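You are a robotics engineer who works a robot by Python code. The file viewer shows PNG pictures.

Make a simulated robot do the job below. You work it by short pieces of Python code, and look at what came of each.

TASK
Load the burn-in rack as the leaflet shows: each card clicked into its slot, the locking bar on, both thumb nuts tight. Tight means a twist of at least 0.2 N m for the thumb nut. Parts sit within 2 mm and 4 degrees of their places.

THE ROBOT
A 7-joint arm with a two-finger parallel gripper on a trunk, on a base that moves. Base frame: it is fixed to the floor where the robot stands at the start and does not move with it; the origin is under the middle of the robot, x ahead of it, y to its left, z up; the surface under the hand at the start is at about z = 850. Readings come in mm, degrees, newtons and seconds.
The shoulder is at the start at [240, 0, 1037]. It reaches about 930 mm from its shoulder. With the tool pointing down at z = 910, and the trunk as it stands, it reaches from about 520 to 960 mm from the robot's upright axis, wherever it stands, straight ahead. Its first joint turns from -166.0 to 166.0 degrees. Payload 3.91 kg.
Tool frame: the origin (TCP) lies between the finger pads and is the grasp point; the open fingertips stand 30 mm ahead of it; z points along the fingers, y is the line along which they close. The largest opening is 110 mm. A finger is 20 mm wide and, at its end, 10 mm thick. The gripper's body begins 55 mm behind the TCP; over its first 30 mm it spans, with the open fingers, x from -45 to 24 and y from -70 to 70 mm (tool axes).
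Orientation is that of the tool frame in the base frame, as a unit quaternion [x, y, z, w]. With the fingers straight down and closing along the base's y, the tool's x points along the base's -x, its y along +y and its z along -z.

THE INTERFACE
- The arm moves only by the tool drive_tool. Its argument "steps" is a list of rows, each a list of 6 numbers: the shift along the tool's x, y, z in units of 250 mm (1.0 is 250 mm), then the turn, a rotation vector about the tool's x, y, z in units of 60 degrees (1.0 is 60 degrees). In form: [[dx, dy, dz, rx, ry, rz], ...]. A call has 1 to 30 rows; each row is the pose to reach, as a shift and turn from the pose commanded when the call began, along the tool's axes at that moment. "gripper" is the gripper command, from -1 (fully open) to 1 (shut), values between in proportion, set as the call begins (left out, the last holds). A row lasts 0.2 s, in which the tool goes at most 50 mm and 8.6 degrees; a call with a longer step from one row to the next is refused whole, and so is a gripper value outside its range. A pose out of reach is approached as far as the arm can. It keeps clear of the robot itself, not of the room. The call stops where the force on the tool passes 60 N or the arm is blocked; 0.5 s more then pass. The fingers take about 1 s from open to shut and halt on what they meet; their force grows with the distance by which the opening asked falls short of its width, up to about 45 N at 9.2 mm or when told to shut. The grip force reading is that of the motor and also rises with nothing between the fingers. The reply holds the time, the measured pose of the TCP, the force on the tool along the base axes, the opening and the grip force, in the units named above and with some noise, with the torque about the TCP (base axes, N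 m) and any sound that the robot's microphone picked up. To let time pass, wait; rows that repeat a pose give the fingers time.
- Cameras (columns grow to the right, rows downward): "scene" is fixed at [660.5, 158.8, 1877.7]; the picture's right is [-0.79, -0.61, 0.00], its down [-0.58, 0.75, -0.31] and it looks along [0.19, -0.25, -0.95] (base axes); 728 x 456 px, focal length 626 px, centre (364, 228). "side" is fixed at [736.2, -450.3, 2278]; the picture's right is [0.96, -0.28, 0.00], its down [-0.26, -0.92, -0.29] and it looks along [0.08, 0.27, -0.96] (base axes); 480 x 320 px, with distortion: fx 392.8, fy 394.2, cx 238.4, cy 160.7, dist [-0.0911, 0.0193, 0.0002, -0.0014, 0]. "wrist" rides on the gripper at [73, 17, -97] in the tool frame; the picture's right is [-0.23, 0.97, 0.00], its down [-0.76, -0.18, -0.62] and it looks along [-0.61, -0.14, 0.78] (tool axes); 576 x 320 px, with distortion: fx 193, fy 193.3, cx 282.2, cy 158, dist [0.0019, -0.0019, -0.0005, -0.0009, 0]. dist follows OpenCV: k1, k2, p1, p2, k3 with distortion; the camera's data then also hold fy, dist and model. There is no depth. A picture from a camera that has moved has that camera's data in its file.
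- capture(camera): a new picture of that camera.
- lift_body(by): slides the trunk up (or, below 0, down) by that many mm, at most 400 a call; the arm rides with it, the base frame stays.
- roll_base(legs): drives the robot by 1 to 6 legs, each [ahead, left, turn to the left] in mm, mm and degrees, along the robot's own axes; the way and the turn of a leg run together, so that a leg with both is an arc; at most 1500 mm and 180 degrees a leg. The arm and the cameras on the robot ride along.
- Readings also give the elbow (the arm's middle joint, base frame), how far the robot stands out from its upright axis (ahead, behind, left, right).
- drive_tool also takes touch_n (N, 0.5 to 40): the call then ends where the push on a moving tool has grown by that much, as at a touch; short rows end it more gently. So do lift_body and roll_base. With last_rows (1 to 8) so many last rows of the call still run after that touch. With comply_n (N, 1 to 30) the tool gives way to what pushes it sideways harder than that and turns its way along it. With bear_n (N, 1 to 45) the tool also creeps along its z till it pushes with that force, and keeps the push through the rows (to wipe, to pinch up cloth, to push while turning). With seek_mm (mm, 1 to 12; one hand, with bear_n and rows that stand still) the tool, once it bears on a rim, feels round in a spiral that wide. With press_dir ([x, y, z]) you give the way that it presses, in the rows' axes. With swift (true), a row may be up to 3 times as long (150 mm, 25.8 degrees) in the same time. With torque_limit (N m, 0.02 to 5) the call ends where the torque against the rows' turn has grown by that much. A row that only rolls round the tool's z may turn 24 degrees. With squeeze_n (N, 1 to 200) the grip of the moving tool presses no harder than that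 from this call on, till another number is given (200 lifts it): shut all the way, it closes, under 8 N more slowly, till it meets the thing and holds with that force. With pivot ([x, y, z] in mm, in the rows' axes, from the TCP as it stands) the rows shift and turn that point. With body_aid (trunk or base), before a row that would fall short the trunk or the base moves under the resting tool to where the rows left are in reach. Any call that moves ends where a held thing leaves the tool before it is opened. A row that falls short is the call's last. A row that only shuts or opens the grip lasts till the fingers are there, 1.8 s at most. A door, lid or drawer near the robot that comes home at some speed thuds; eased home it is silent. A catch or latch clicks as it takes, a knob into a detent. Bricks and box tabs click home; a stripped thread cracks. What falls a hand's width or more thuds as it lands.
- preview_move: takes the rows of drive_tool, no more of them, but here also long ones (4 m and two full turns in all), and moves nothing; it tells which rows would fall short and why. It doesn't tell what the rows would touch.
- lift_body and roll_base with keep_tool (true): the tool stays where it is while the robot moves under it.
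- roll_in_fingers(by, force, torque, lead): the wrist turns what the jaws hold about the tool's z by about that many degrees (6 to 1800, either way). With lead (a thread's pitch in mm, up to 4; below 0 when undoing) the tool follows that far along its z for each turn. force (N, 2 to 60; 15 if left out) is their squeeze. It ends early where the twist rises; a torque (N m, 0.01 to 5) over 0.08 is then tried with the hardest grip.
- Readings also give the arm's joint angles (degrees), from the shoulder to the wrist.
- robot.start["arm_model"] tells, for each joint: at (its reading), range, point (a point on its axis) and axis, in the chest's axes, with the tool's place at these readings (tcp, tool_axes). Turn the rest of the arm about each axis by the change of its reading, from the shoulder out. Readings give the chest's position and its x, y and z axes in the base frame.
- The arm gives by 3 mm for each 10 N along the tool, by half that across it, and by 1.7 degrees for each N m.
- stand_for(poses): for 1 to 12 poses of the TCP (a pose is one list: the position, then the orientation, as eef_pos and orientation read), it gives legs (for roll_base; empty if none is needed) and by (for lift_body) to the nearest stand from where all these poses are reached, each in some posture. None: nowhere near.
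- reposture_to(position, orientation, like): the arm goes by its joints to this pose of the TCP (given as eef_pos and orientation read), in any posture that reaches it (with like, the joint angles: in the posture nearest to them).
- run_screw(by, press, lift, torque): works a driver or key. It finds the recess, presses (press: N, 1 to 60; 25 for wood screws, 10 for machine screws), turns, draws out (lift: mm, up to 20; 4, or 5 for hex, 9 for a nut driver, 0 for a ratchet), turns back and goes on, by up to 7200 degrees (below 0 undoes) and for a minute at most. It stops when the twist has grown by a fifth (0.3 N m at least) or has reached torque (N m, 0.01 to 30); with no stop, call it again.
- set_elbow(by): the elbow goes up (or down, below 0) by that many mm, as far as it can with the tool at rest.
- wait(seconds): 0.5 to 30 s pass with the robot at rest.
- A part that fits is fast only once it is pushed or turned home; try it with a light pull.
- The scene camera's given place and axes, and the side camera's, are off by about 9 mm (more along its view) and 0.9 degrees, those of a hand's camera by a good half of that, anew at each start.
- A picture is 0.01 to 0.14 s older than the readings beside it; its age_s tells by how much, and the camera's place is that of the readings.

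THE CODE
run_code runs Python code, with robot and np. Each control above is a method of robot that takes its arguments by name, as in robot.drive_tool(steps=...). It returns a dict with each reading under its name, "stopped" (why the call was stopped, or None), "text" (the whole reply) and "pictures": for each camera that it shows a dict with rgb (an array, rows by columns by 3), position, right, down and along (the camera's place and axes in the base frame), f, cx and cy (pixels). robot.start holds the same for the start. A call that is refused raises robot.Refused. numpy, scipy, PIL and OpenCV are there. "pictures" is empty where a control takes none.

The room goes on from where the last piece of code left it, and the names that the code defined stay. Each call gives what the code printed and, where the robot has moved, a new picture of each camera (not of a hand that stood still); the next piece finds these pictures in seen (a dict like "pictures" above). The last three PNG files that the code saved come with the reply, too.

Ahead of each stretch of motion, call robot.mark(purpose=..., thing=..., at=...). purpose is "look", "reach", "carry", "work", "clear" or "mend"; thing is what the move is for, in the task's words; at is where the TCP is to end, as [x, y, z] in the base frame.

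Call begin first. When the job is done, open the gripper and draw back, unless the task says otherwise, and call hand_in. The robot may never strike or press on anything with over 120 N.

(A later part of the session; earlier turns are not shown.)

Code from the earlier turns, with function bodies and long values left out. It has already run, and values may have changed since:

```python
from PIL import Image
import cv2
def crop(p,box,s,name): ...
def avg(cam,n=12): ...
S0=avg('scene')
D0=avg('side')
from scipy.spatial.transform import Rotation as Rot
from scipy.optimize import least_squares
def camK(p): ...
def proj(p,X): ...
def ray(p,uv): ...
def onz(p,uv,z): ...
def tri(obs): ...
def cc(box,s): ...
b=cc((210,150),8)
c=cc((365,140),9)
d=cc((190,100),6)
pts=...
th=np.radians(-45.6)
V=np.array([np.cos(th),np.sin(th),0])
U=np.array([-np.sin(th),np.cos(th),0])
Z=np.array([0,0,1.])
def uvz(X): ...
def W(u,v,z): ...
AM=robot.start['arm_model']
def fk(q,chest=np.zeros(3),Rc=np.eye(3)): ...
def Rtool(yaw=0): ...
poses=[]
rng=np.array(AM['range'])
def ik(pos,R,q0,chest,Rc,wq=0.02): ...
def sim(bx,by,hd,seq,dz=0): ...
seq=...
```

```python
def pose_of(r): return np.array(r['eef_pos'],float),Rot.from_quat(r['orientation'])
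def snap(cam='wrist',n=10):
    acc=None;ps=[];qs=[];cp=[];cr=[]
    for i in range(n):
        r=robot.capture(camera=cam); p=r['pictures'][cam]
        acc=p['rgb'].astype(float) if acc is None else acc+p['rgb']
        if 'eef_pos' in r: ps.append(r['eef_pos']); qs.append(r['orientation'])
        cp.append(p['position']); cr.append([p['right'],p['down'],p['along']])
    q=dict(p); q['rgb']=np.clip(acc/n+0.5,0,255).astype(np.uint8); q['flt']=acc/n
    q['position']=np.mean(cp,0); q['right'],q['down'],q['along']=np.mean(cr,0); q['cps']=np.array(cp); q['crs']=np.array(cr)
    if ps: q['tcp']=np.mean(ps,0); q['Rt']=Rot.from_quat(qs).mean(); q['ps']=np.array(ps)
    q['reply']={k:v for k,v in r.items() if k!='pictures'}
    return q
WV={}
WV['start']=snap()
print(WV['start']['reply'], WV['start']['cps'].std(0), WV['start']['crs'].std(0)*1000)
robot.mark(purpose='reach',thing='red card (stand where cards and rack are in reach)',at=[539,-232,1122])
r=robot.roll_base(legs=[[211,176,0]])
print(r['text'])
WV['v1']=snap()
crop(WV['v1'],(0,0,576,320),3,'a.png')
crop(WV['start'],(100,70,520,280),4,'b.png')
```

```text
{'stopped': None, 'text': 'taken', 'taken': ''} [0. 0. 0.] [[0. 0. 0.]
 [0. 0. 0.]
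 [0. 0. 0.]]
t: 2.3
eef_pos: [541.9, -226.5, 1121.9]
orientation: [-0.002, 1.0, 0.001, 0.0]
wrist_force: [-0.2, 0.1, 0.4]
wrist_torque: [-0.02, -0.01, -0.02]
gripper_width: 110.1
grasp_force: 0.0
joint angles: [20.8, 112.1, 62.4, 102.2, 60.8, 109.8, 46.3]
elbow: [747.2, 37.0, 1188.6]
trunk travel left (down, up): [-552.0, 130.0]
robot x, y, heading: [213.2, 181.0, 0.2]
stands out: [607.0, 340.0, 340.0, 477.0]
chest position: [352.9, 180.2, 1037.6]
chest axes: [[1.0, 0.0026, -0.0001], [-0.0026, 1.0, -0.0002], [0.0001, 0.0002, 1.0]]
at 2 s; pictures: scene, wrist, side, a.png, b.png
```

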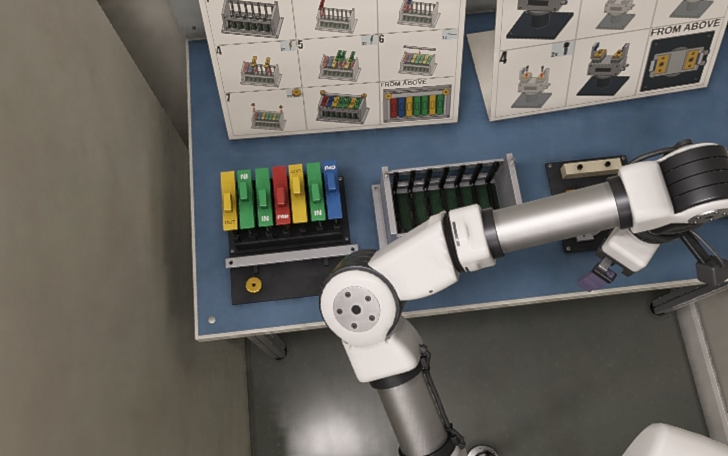

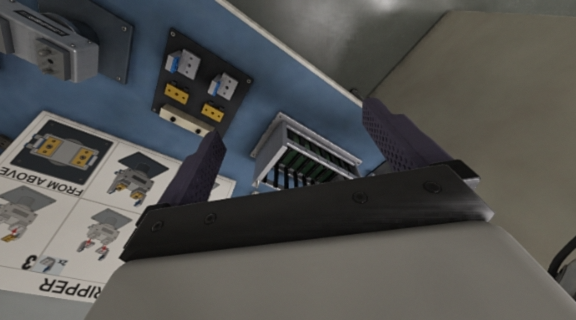

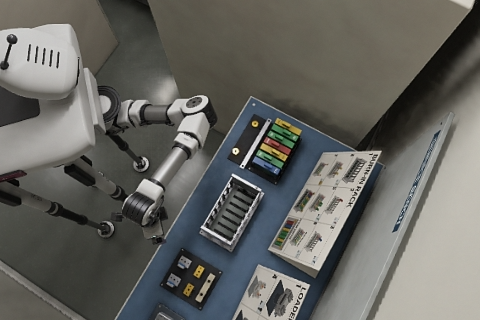

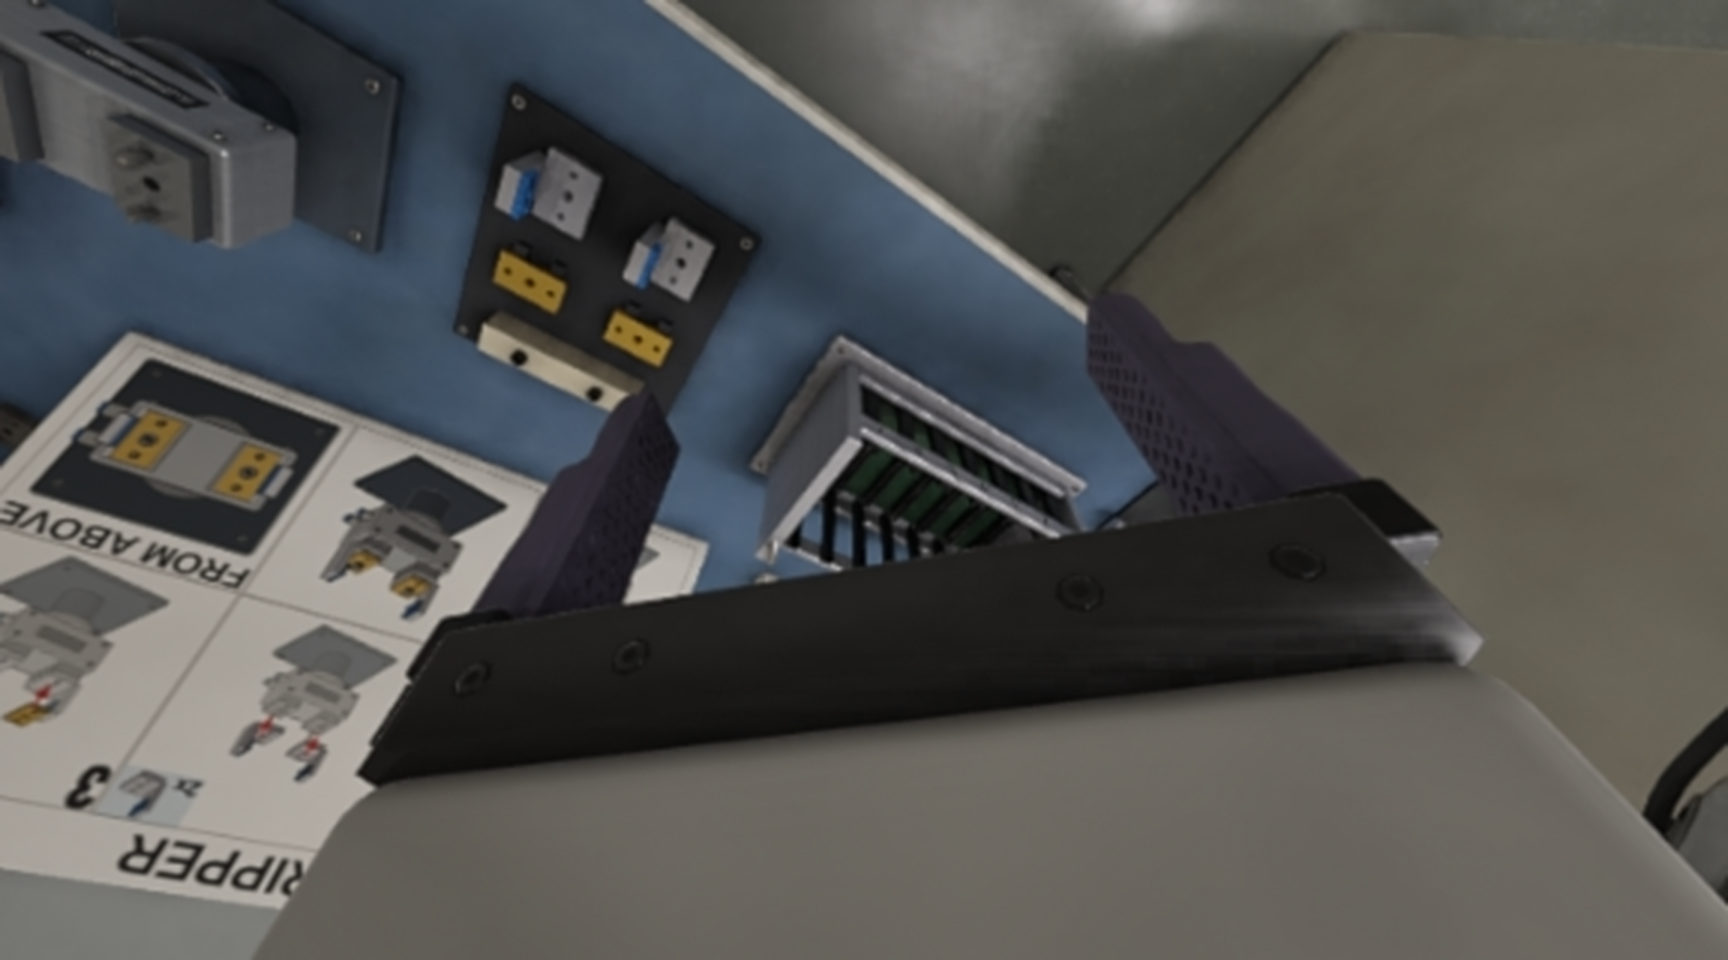

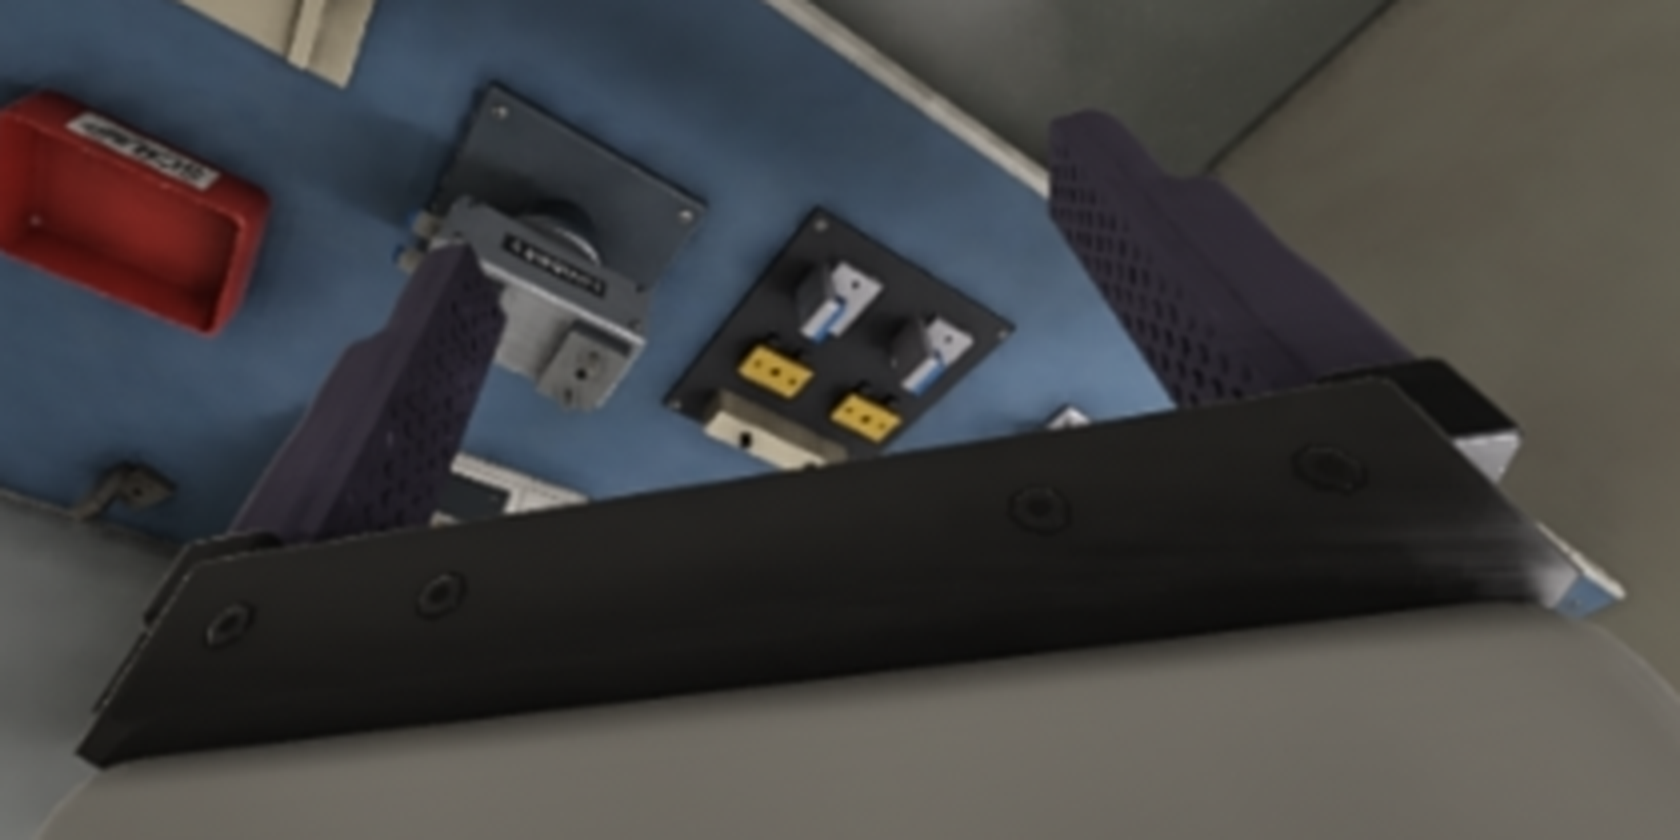

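```python
LAST=r
def cam_tool(p,pos,R):
    K,d,Rc,c=camK(p); return R.inv().apply(c-pos), R.inv().apply(Rc)
print(cam_tool(WV['start'],*pose_of(robot.start))); print(cam_tool(WV['v1'],*pose_of(r)))
print(WV['v1']['position'], seen['wrist']['position'] if 'wrist' in seen else None)
def yaw_of(R,near=90):
    x=R.apply([1,0,0]); a=np.degrees(np.arctan2(-(x@U),-(x@V)))
    return a+360*np.round((near-a)/360)
def state(r=None):
    r=r or LAST; p,R=pose_of(r); return np.r_[uvz(p),yaw_of(R)]
def curve(wps,rad):
    wps=[np.array(w,float) for w in wps]; out=[wps[0]]
    sc=np.array([1,1,1,0.0])
    for i in range(1,len(wps)-1):
        a,b_,c_=wps[i-1],wps[i],wps[i+1]
        la=max(np.linalg.norm((a-b_)*sc),1e-6); lc=max(np.linalg.norm((c_-b_)*sc),1e-6)
        rr=rad[i-1] if hasattr(rad,'__len__') else rad
        p0=b_+(a-b_)*min(rr/la,0.5); p1=b_+(c_-b_)*min(rr/lc,0.5)
        for t in np.linspace(0,1,12): out.append((1-t)**2*p0+2*t*(1-t)*b_+t*t*p1)
    out.append(wps[-1]); return np.array(out)
def plan(wps,vmax=42,wmax=8.0,rad=30,ease=(True,True),start=None,acc=0.35):
    s0=state() if start is None else start
    C=curve([s0]+list(wps),rad); dC=np.diff(C,axis=0)
    seg=np.maximum(np.linalg.norm(dC[:,:3],axis=1)/vmax,np.abs(dC[:,3])/wmax)+1e-9
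    S=np.r_[0,np.cumsum(seg)]; L=S[-1]
    for n in range(1,200):
        k=np.arange(n); v=np.ones(n)
        if ease[0]: v=np.minimum(v,(k+1)*acc)
        if ease[1]: v=np.minimum(v,(n-k)*acc*0.8)
        if v.sum()>=L: break
    s=np.cumsum(v)/v.sum()*L
    return np.array([np.interp(s,S,C[:,j]) for j in range(4)]).T
def rows_for(path,r=None,tilt=None):
    p0,R0=pose_of(r or LAST); y0=yaw_of(R0); rows=[]
    E0=(Rot.from_matrix(Rtool(y0)).inv()*R0).as_rotvec()   # present lean
    n=len(path)
    for i,w in enumerate(path):
        Rt=Rot.from_matrix(Rtool(w[3]))*Rot.from_rotvec(E0*(1-min(1,(i+1)/min(n,4))))
        if tilt is not None: Rt=Rt*Rot.from_rotvec(np.radians(tilt)*min(1,(i+1)/min(n,4)))
        rv=(R0.inv()*Rt).as_rotvec(); want=-np.radians(w[3]-y0)
        if abs(want)>2.5 and rv[2]*want<0: rv=rv*(1-2*np.pi/np.linalg.norm(rv))
        rows.append(list(R0.inv().apply(W(*w[:3])-p0)/250)+list(np.degrees(rv)/60))
    return [[float(x) for x in row] for row in rows]
def brief(r):
    s=state(r); R=pose_of(r)[1]; zt=R.apply([0,0,1])
    print('t',r['t'],'uvz,yaw',s,'lean(u,v)',np.degrees([zt@U,zt@V]),'F(uvz)',uvz(r['wrist_force']),'T',uvz(r['wrist_torque']),'w',r['gripper_width'],'gf',r['grasp_force'],'stop',r['stopped'])
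    print('   q',r['joint angles'],'elbow',uvz(r['elbow']).round(),{k:v for k,v in r.items() if k not in BASEK})
BASEK=set(robot.start.keys())
def go(wps,grip=None,vmax=42,wmax=8.0,rad=30,ease=(True,True),hold=0,tilt=None,**kw):
    global LAST
    path=plan(wps,vmax,wmax,rad,ease); rows=rows_for(path,tilt=tilt); rows+= [rows[-1]]*hold
    assert len(rows)<=30,len(rows)
    if grip is not None: kw['gripper']=float(np.clip(1-2*grip/110,-1,1))
    LAST=robot.drive_tool(steps=rows,**kw); brief(LAST); return LAST
print(state())
pa=plan([(380,660,1065,110),(500,700,1050,160),(675,722,1030,180)])
print(len(pa)); print(robot.preview_move(steps=rows_for(pa))['text'])
pa=np.array([(380,660,1065,110),(675,722,980,180),(675,722,1100,180),(480,690,1100,180),(595,738,1100,180),(450,690,1100,0),(450,690,980,0),(600,720,1050,90),(757,722,980,180),(757,722,1100,180),(310,690,1100,180),(310,690,980,180)],float)
print(robot.preview_move(steps=rows_for(pa))['text'])
```

```text
(array([ 74.56,  18.64, -97.86]), array([[-0.23,  0.97,  0.  ],
       [-0.76, -0.18, -0.62],
       [-0.61, -0.15,  0.78]]))
(array([ 73.73,  17.99, -98.36]), array([[-0.23,  0.97,  0.  ],
       [-0.76, -0.18, -0.62],
       [-0.61, -0.14,  0.78]]))
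[ 468.1 -209.  1220.3] [ 468.1 -209.  1220.3]
[ 228.7   540.98 1121.9    45.83]
21
every row is in reach
every row is in reach
at 2 s; pictures: scene, wrist, side
```

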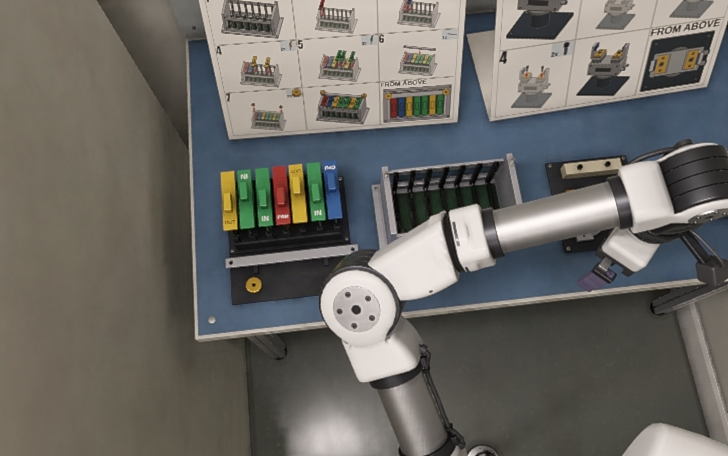

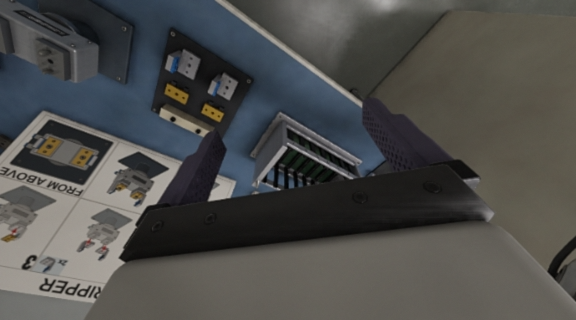

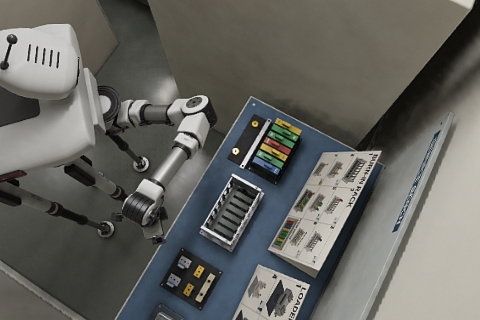

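```python
LOG=[]
def look(name,n=10):
    p=snap('wrist',n); p['r']=LAST; WV[name]=p; LOG.append((p,LAST)); return p
WV['start']['r']=robot.start; WV['v1']['r']=LAST; LOG+= [(WV['start'],robot.start),(WV['v1'],LAST)]
robot.mark(purpose='reach',thing='red card',at=list(W(675,722,1030)))
go([(365,665,1060,105)]); look('v2')
go([(495,705,1035,165)]); look('v3')
for k in('v2','v3'): print(cam_tool(WV[k],*pose_of(WV[k]['r']))[0])
crop(WV['v2'],(100,0,500,220),4,'a.png'); crop(WV['v3'],(60,0,560,220),3,'b.png')
```

```text
t 4.8 uvz,yaw [ 365.7   664.78 1060.4   104.93] lean(u,v) [ 0.14 -0.08] F(uvz) [ 0.7  -0.57  0.2 ] T [ 0.03 -0.01 -0.02] w 110.1 gf 0.1 stop None
   q [4.1, 110.5, 74.2, 95.5, 67.5, 102.9, 15.7] elbow [ 649.  457. 1172.] {"joints allow a turn about the tool's z of": [160.0, -190.0]}
t 8.0 uvz,yaw [ 493.19  704.81 1032.5   164.77] lean(u,v) [-0.25 -0.05] F(uvz) [-0.   -0.14 -0.4 ] T [-0.04 -0.04  0.02] w 110.1 gf 0.1 stop None
   q [-7.9, 112.0, 81.3, 90.5, 67.5, 97.7, -24.9] elbow [ 698.  414. 1175.] {"joints allow a turn about the tool's z of": [200.0, -150.0]}
[ 73.52  18.05 -97.29]
[ 72.08  17.65 -98.6 ]
at 8 s; pictures: scene, wrist, side, a.png, b.png
```

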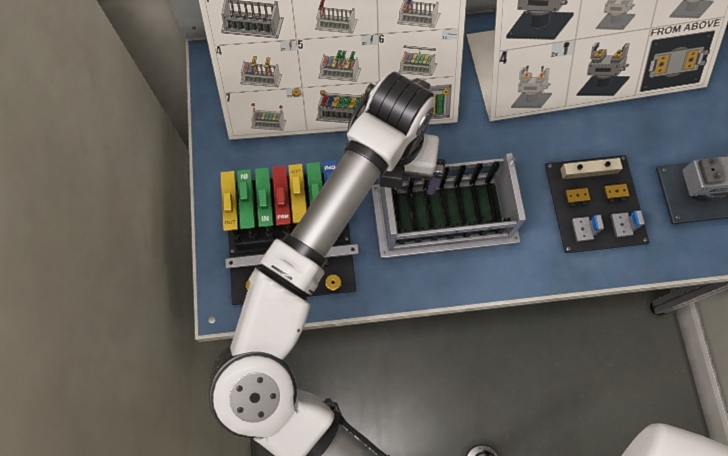

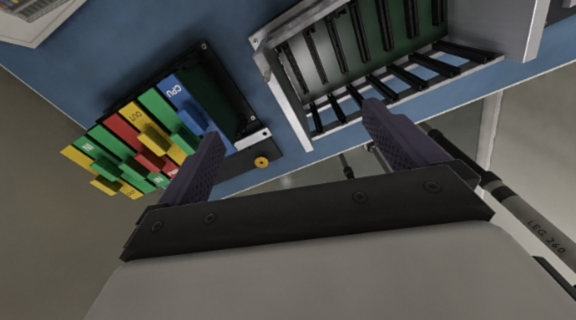

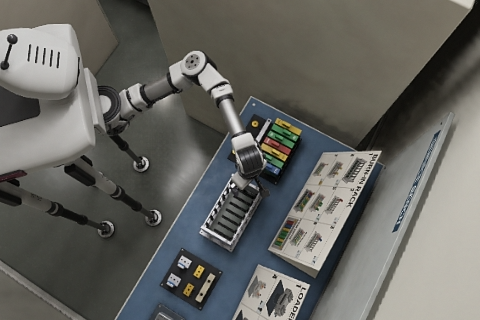

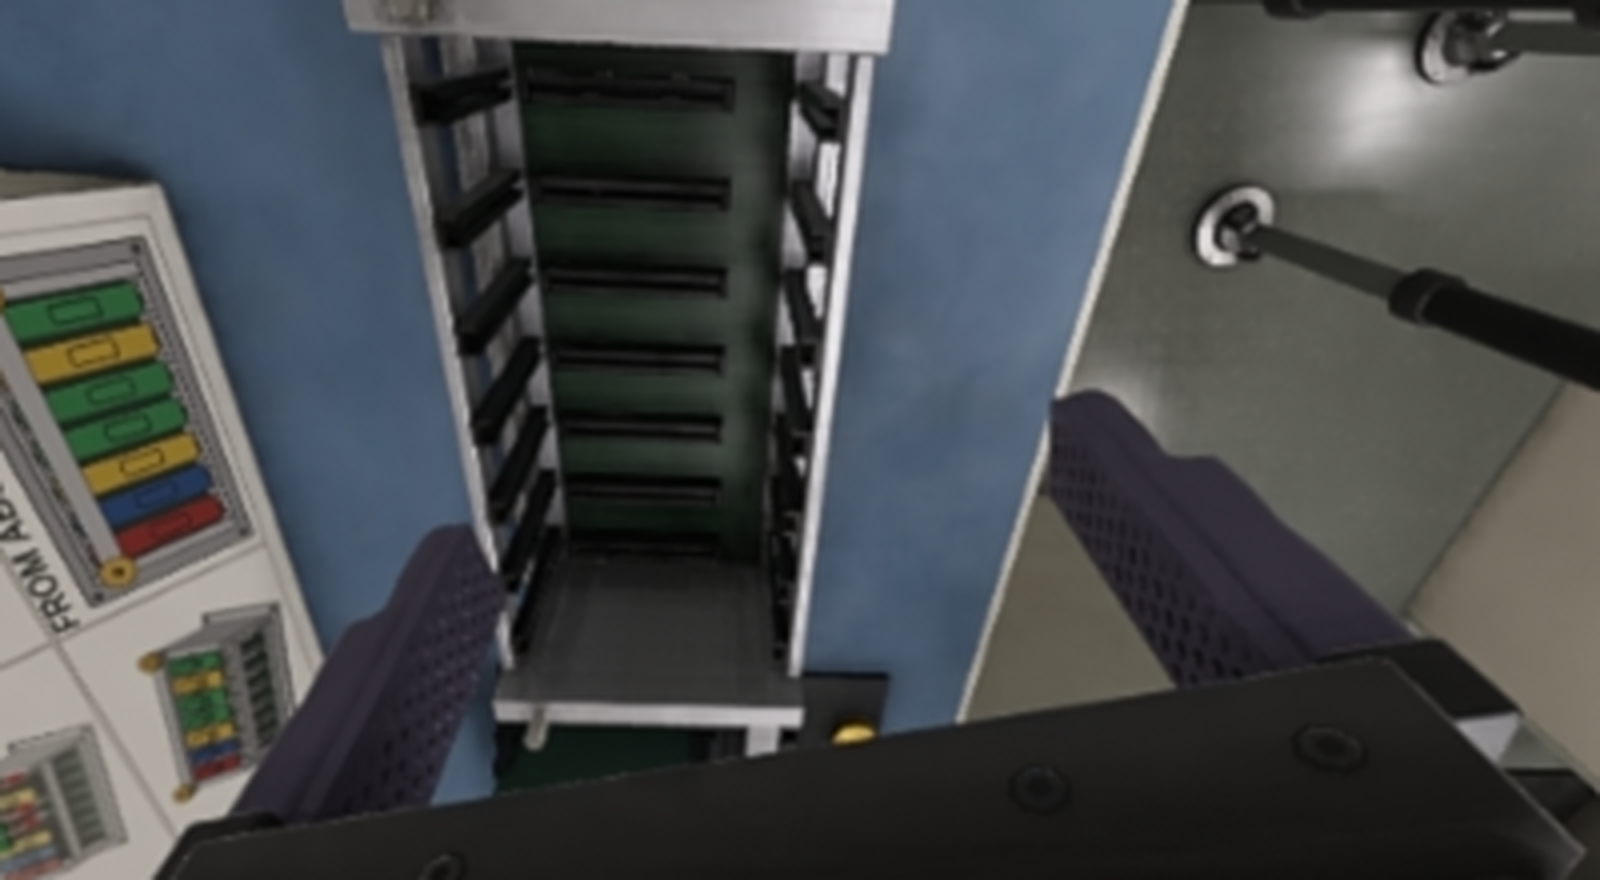

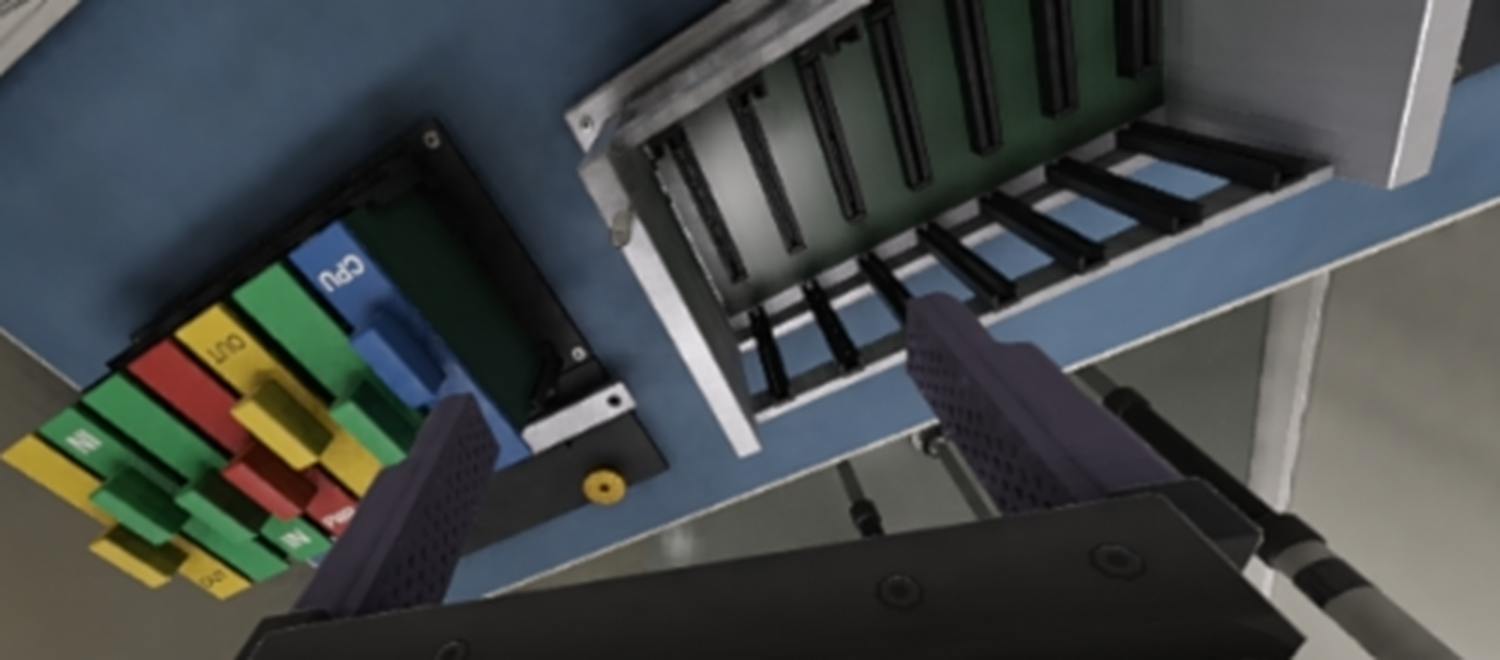

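```python
for k in('start','v1','v2','v3'):
    rr=WV[k]['r']
    if 'wrist' in rr['pictures']: print(k,rr['pictures']['wrist']['position'],WV[k]['position'],rr['pictures']['wrist']['along']-WV[k]['along'], cam_tool(rr['pictures']['wrist'],*pose_of(rr))[0])
print(seen['wrist']['position'])
from PIL import ImageDraw
def zoom(p,box,s,name,gamma=1.0,marks=None,lines=None,grid=10):
    a=p['flt'] if 'flt' in p else p['rgb'].astype(float)
    x0,y0,x1,y1=box
    M=np.array([[1/s,0,x0+0.5/s-0.5],[0,1/s,y0+0.5/s-0.5]])
    b_=cv2.warpAffine(a.astype(np.float32),M,((x1-x0)*s,(y1-y0)*s),flags=cv2.INTER_CUBIC|cv2.WARP_INVERSE_MAP)
    b_=(np.clip(b_/255,0,1)**gamma*255).astype(np.uint8); im=Image.fromarray(b_); dr=ImageDraw.Draw(im)
    T=lambda q:((q[0]+0.5-x0)*s,(q[1]+0.5-y0)*s)
    if marks is not None:
        for q in marks:
            x,y=T(q); dr.line([x-5,y,x+5,y],fill=(255,0,255)); dr.line([x,y-5,x,y+5],fill=(255,0,255))
    if lines is not None:
        for L in lines: dr.line([T(q) for q in L],fill=(0,255,255))
    if name: im.save(name)
    return im
zoom(WV['v2'],(175,0,335,195),7,'a.png',0.55)
zoom(WV['v3'],(235,0,555,160),5,'b.png',0.55)
zoom(WV['v3'],(55,30,290,205),7,'c.png',0.7)
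```

```text
start [ 253.8 -389.9 1219.6] [ 253.8 -389.9 1219.6] [0. 0. 0.] [ 74.56  18.64 -97.86]
[ 865.6 -229.8 1131.2]
at 8 s; pictures: a.png, b.png, c.png
```

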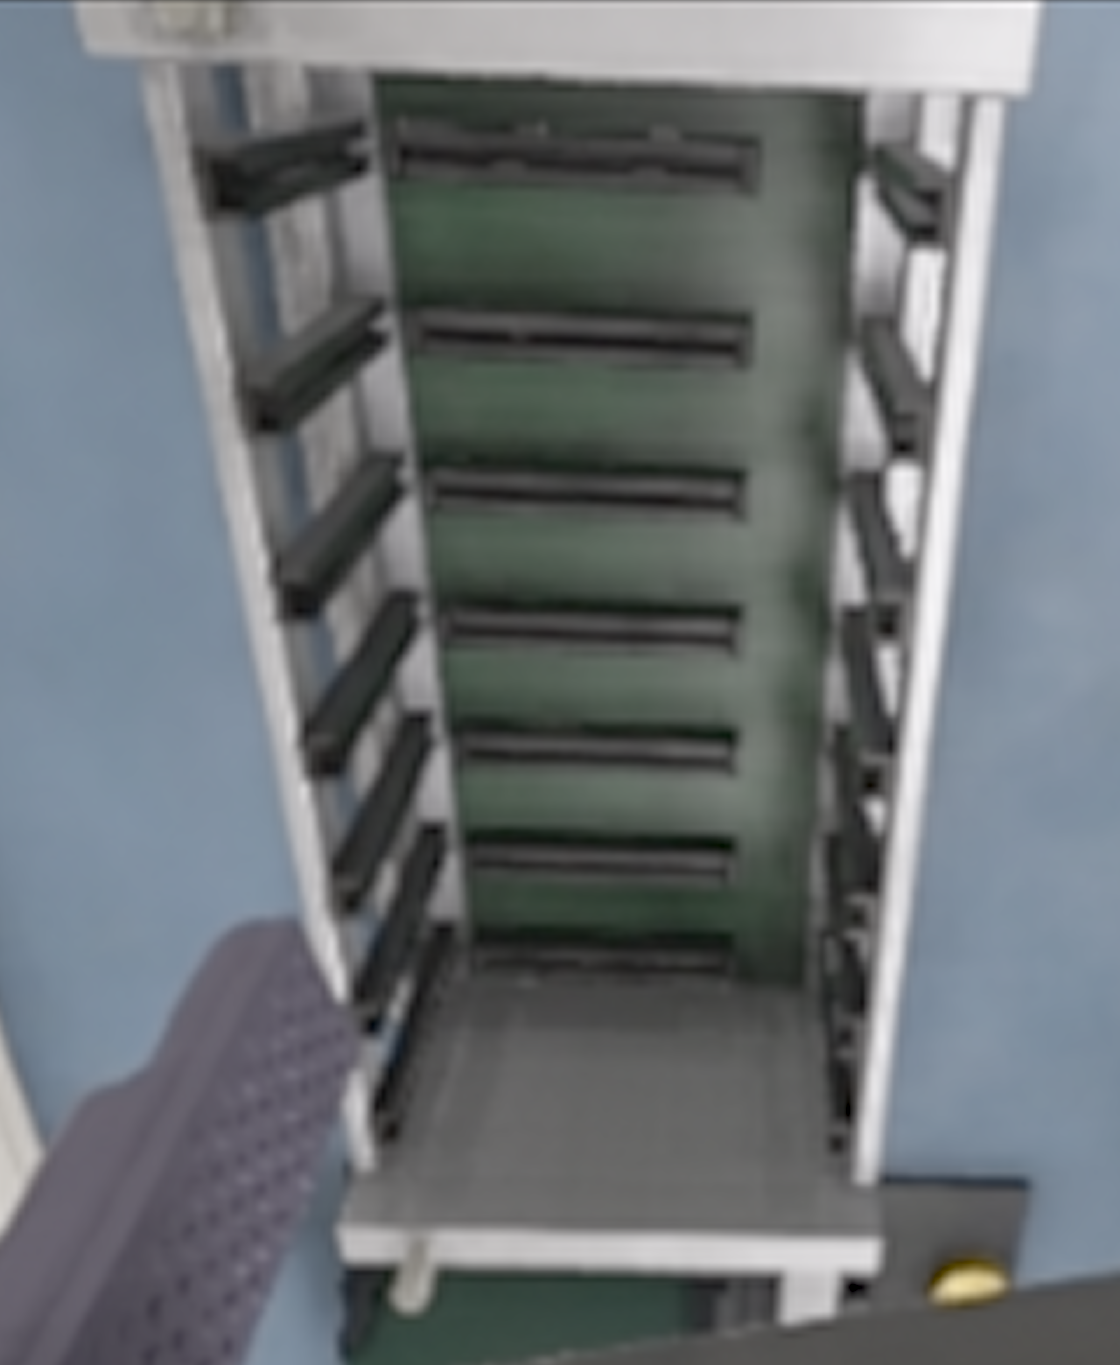

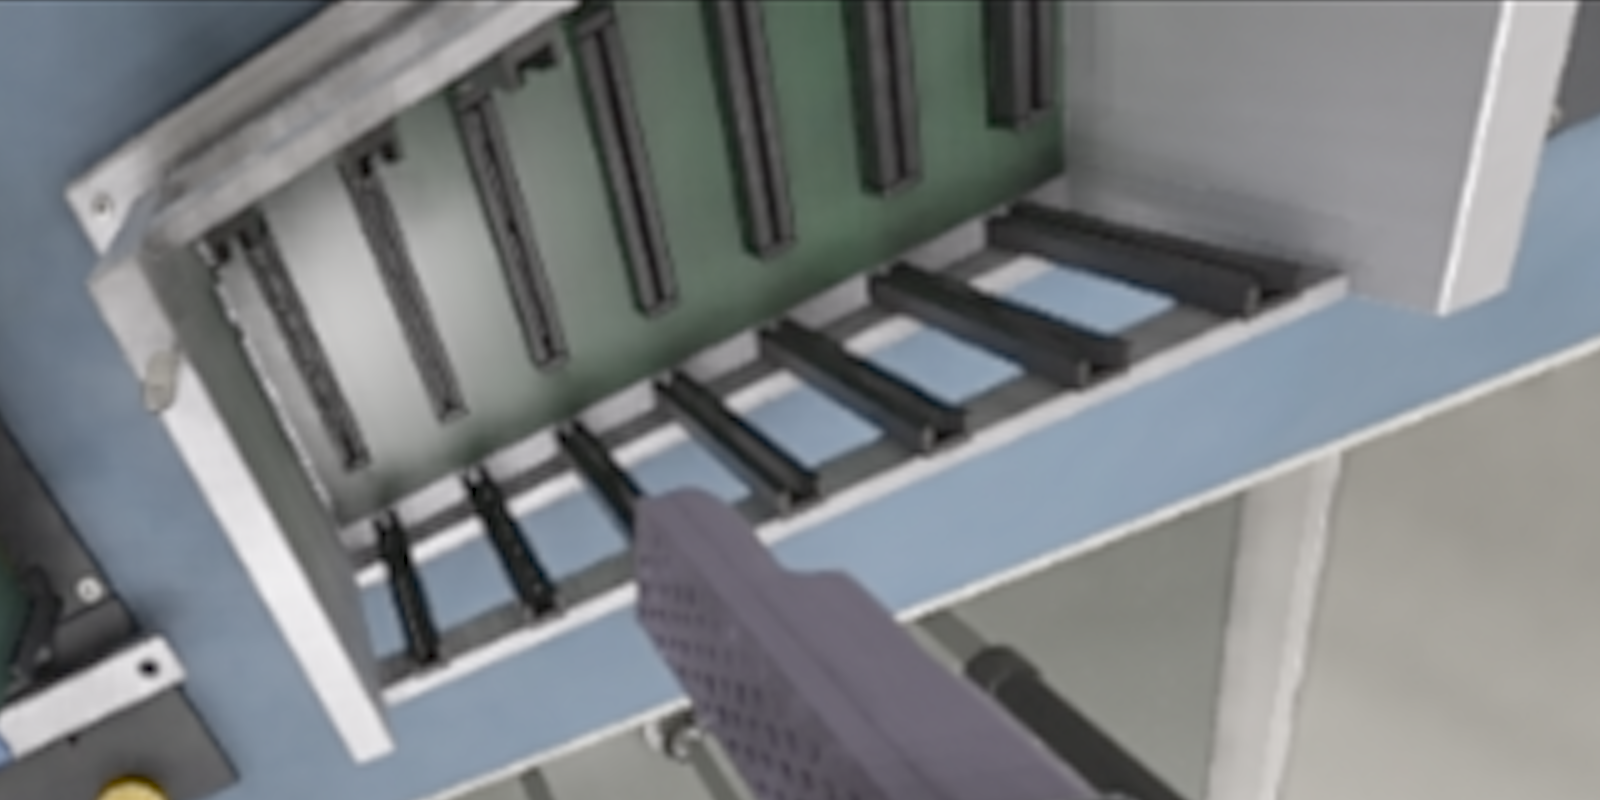

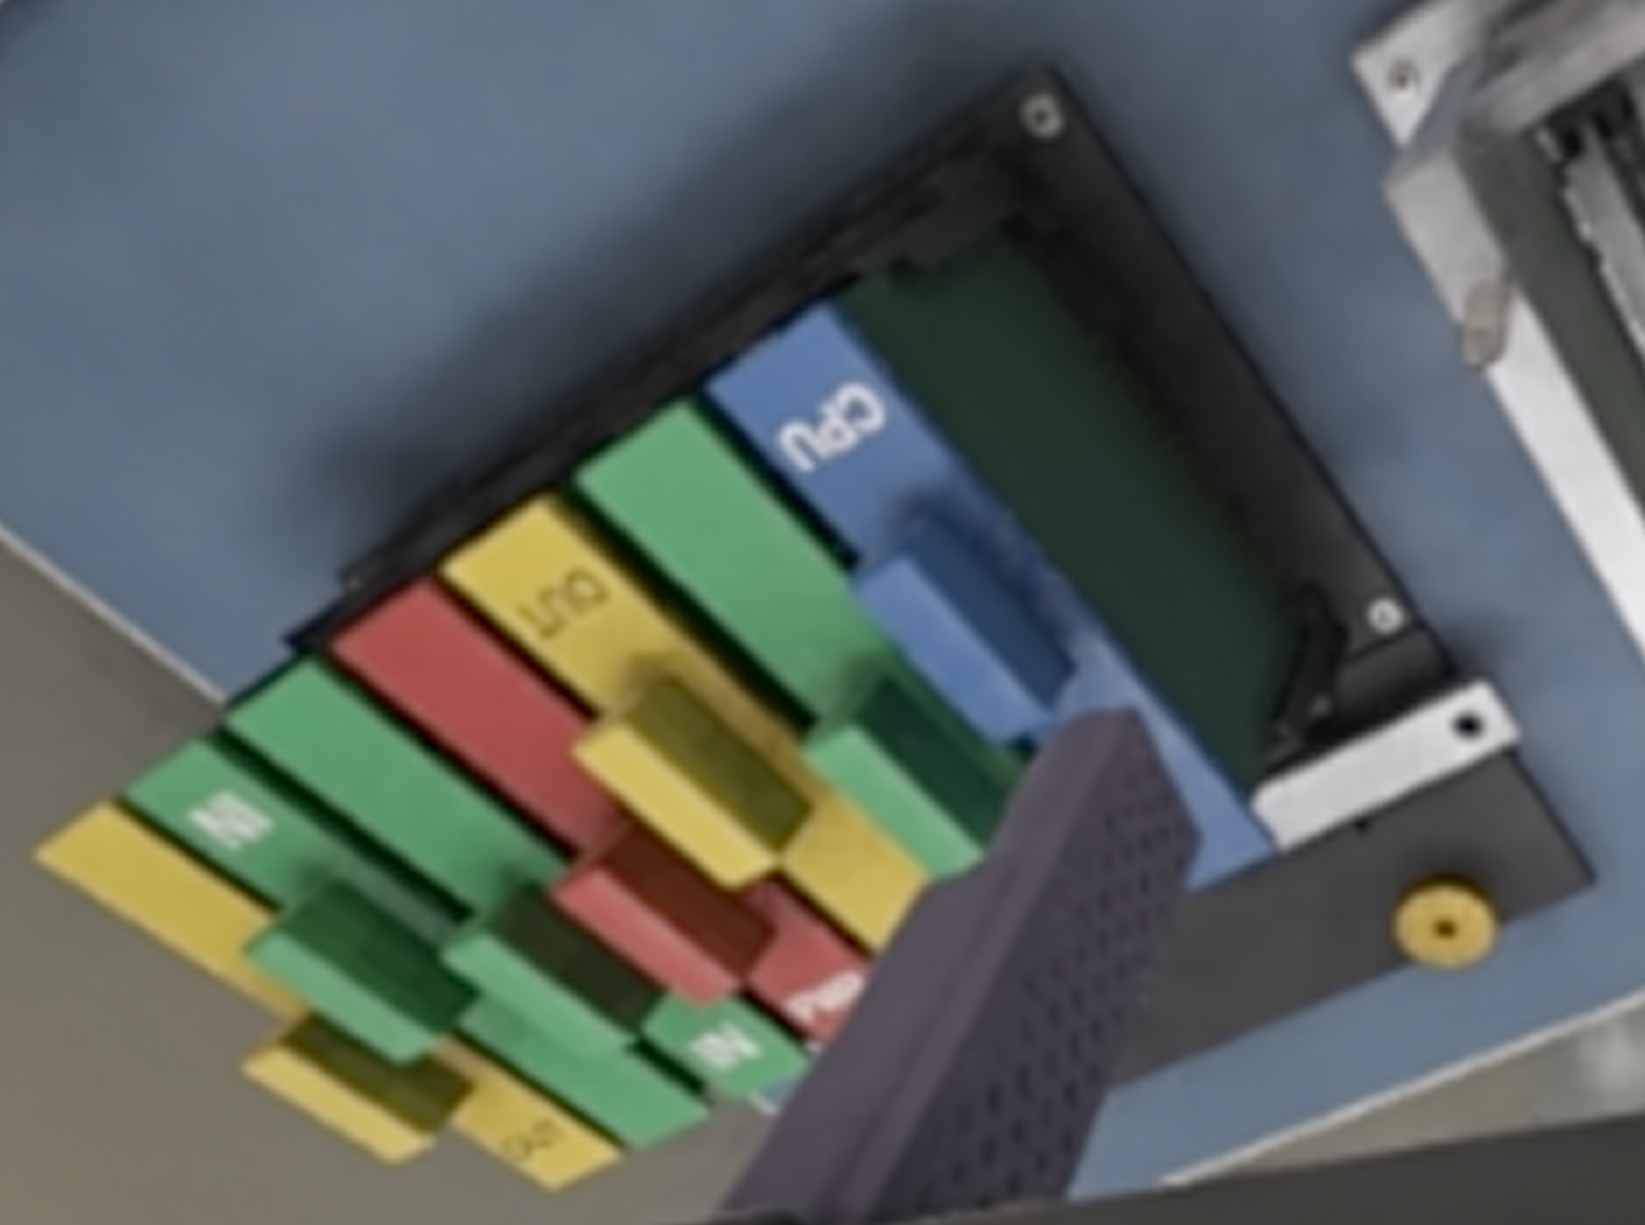

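```python
zoom(WV['v1'],(140,15,380,205),6,'a.png',0.7)
zoom(WV['start'],(195,80,385,195),8,'b.png',0.7)
im1=zoom(S0,(535,145,665,260),6,None,0.7); im2=zoom(D0,(150,235,240,320),8,None,0.7)
im=Image.new('RGB',(1500,690)); im.paste(im1,(0,0)); im.paste(im2,(780,0)); im.save('c.png')
```

```text
at 8 s; pictures: a.png, b.png, c.png
```

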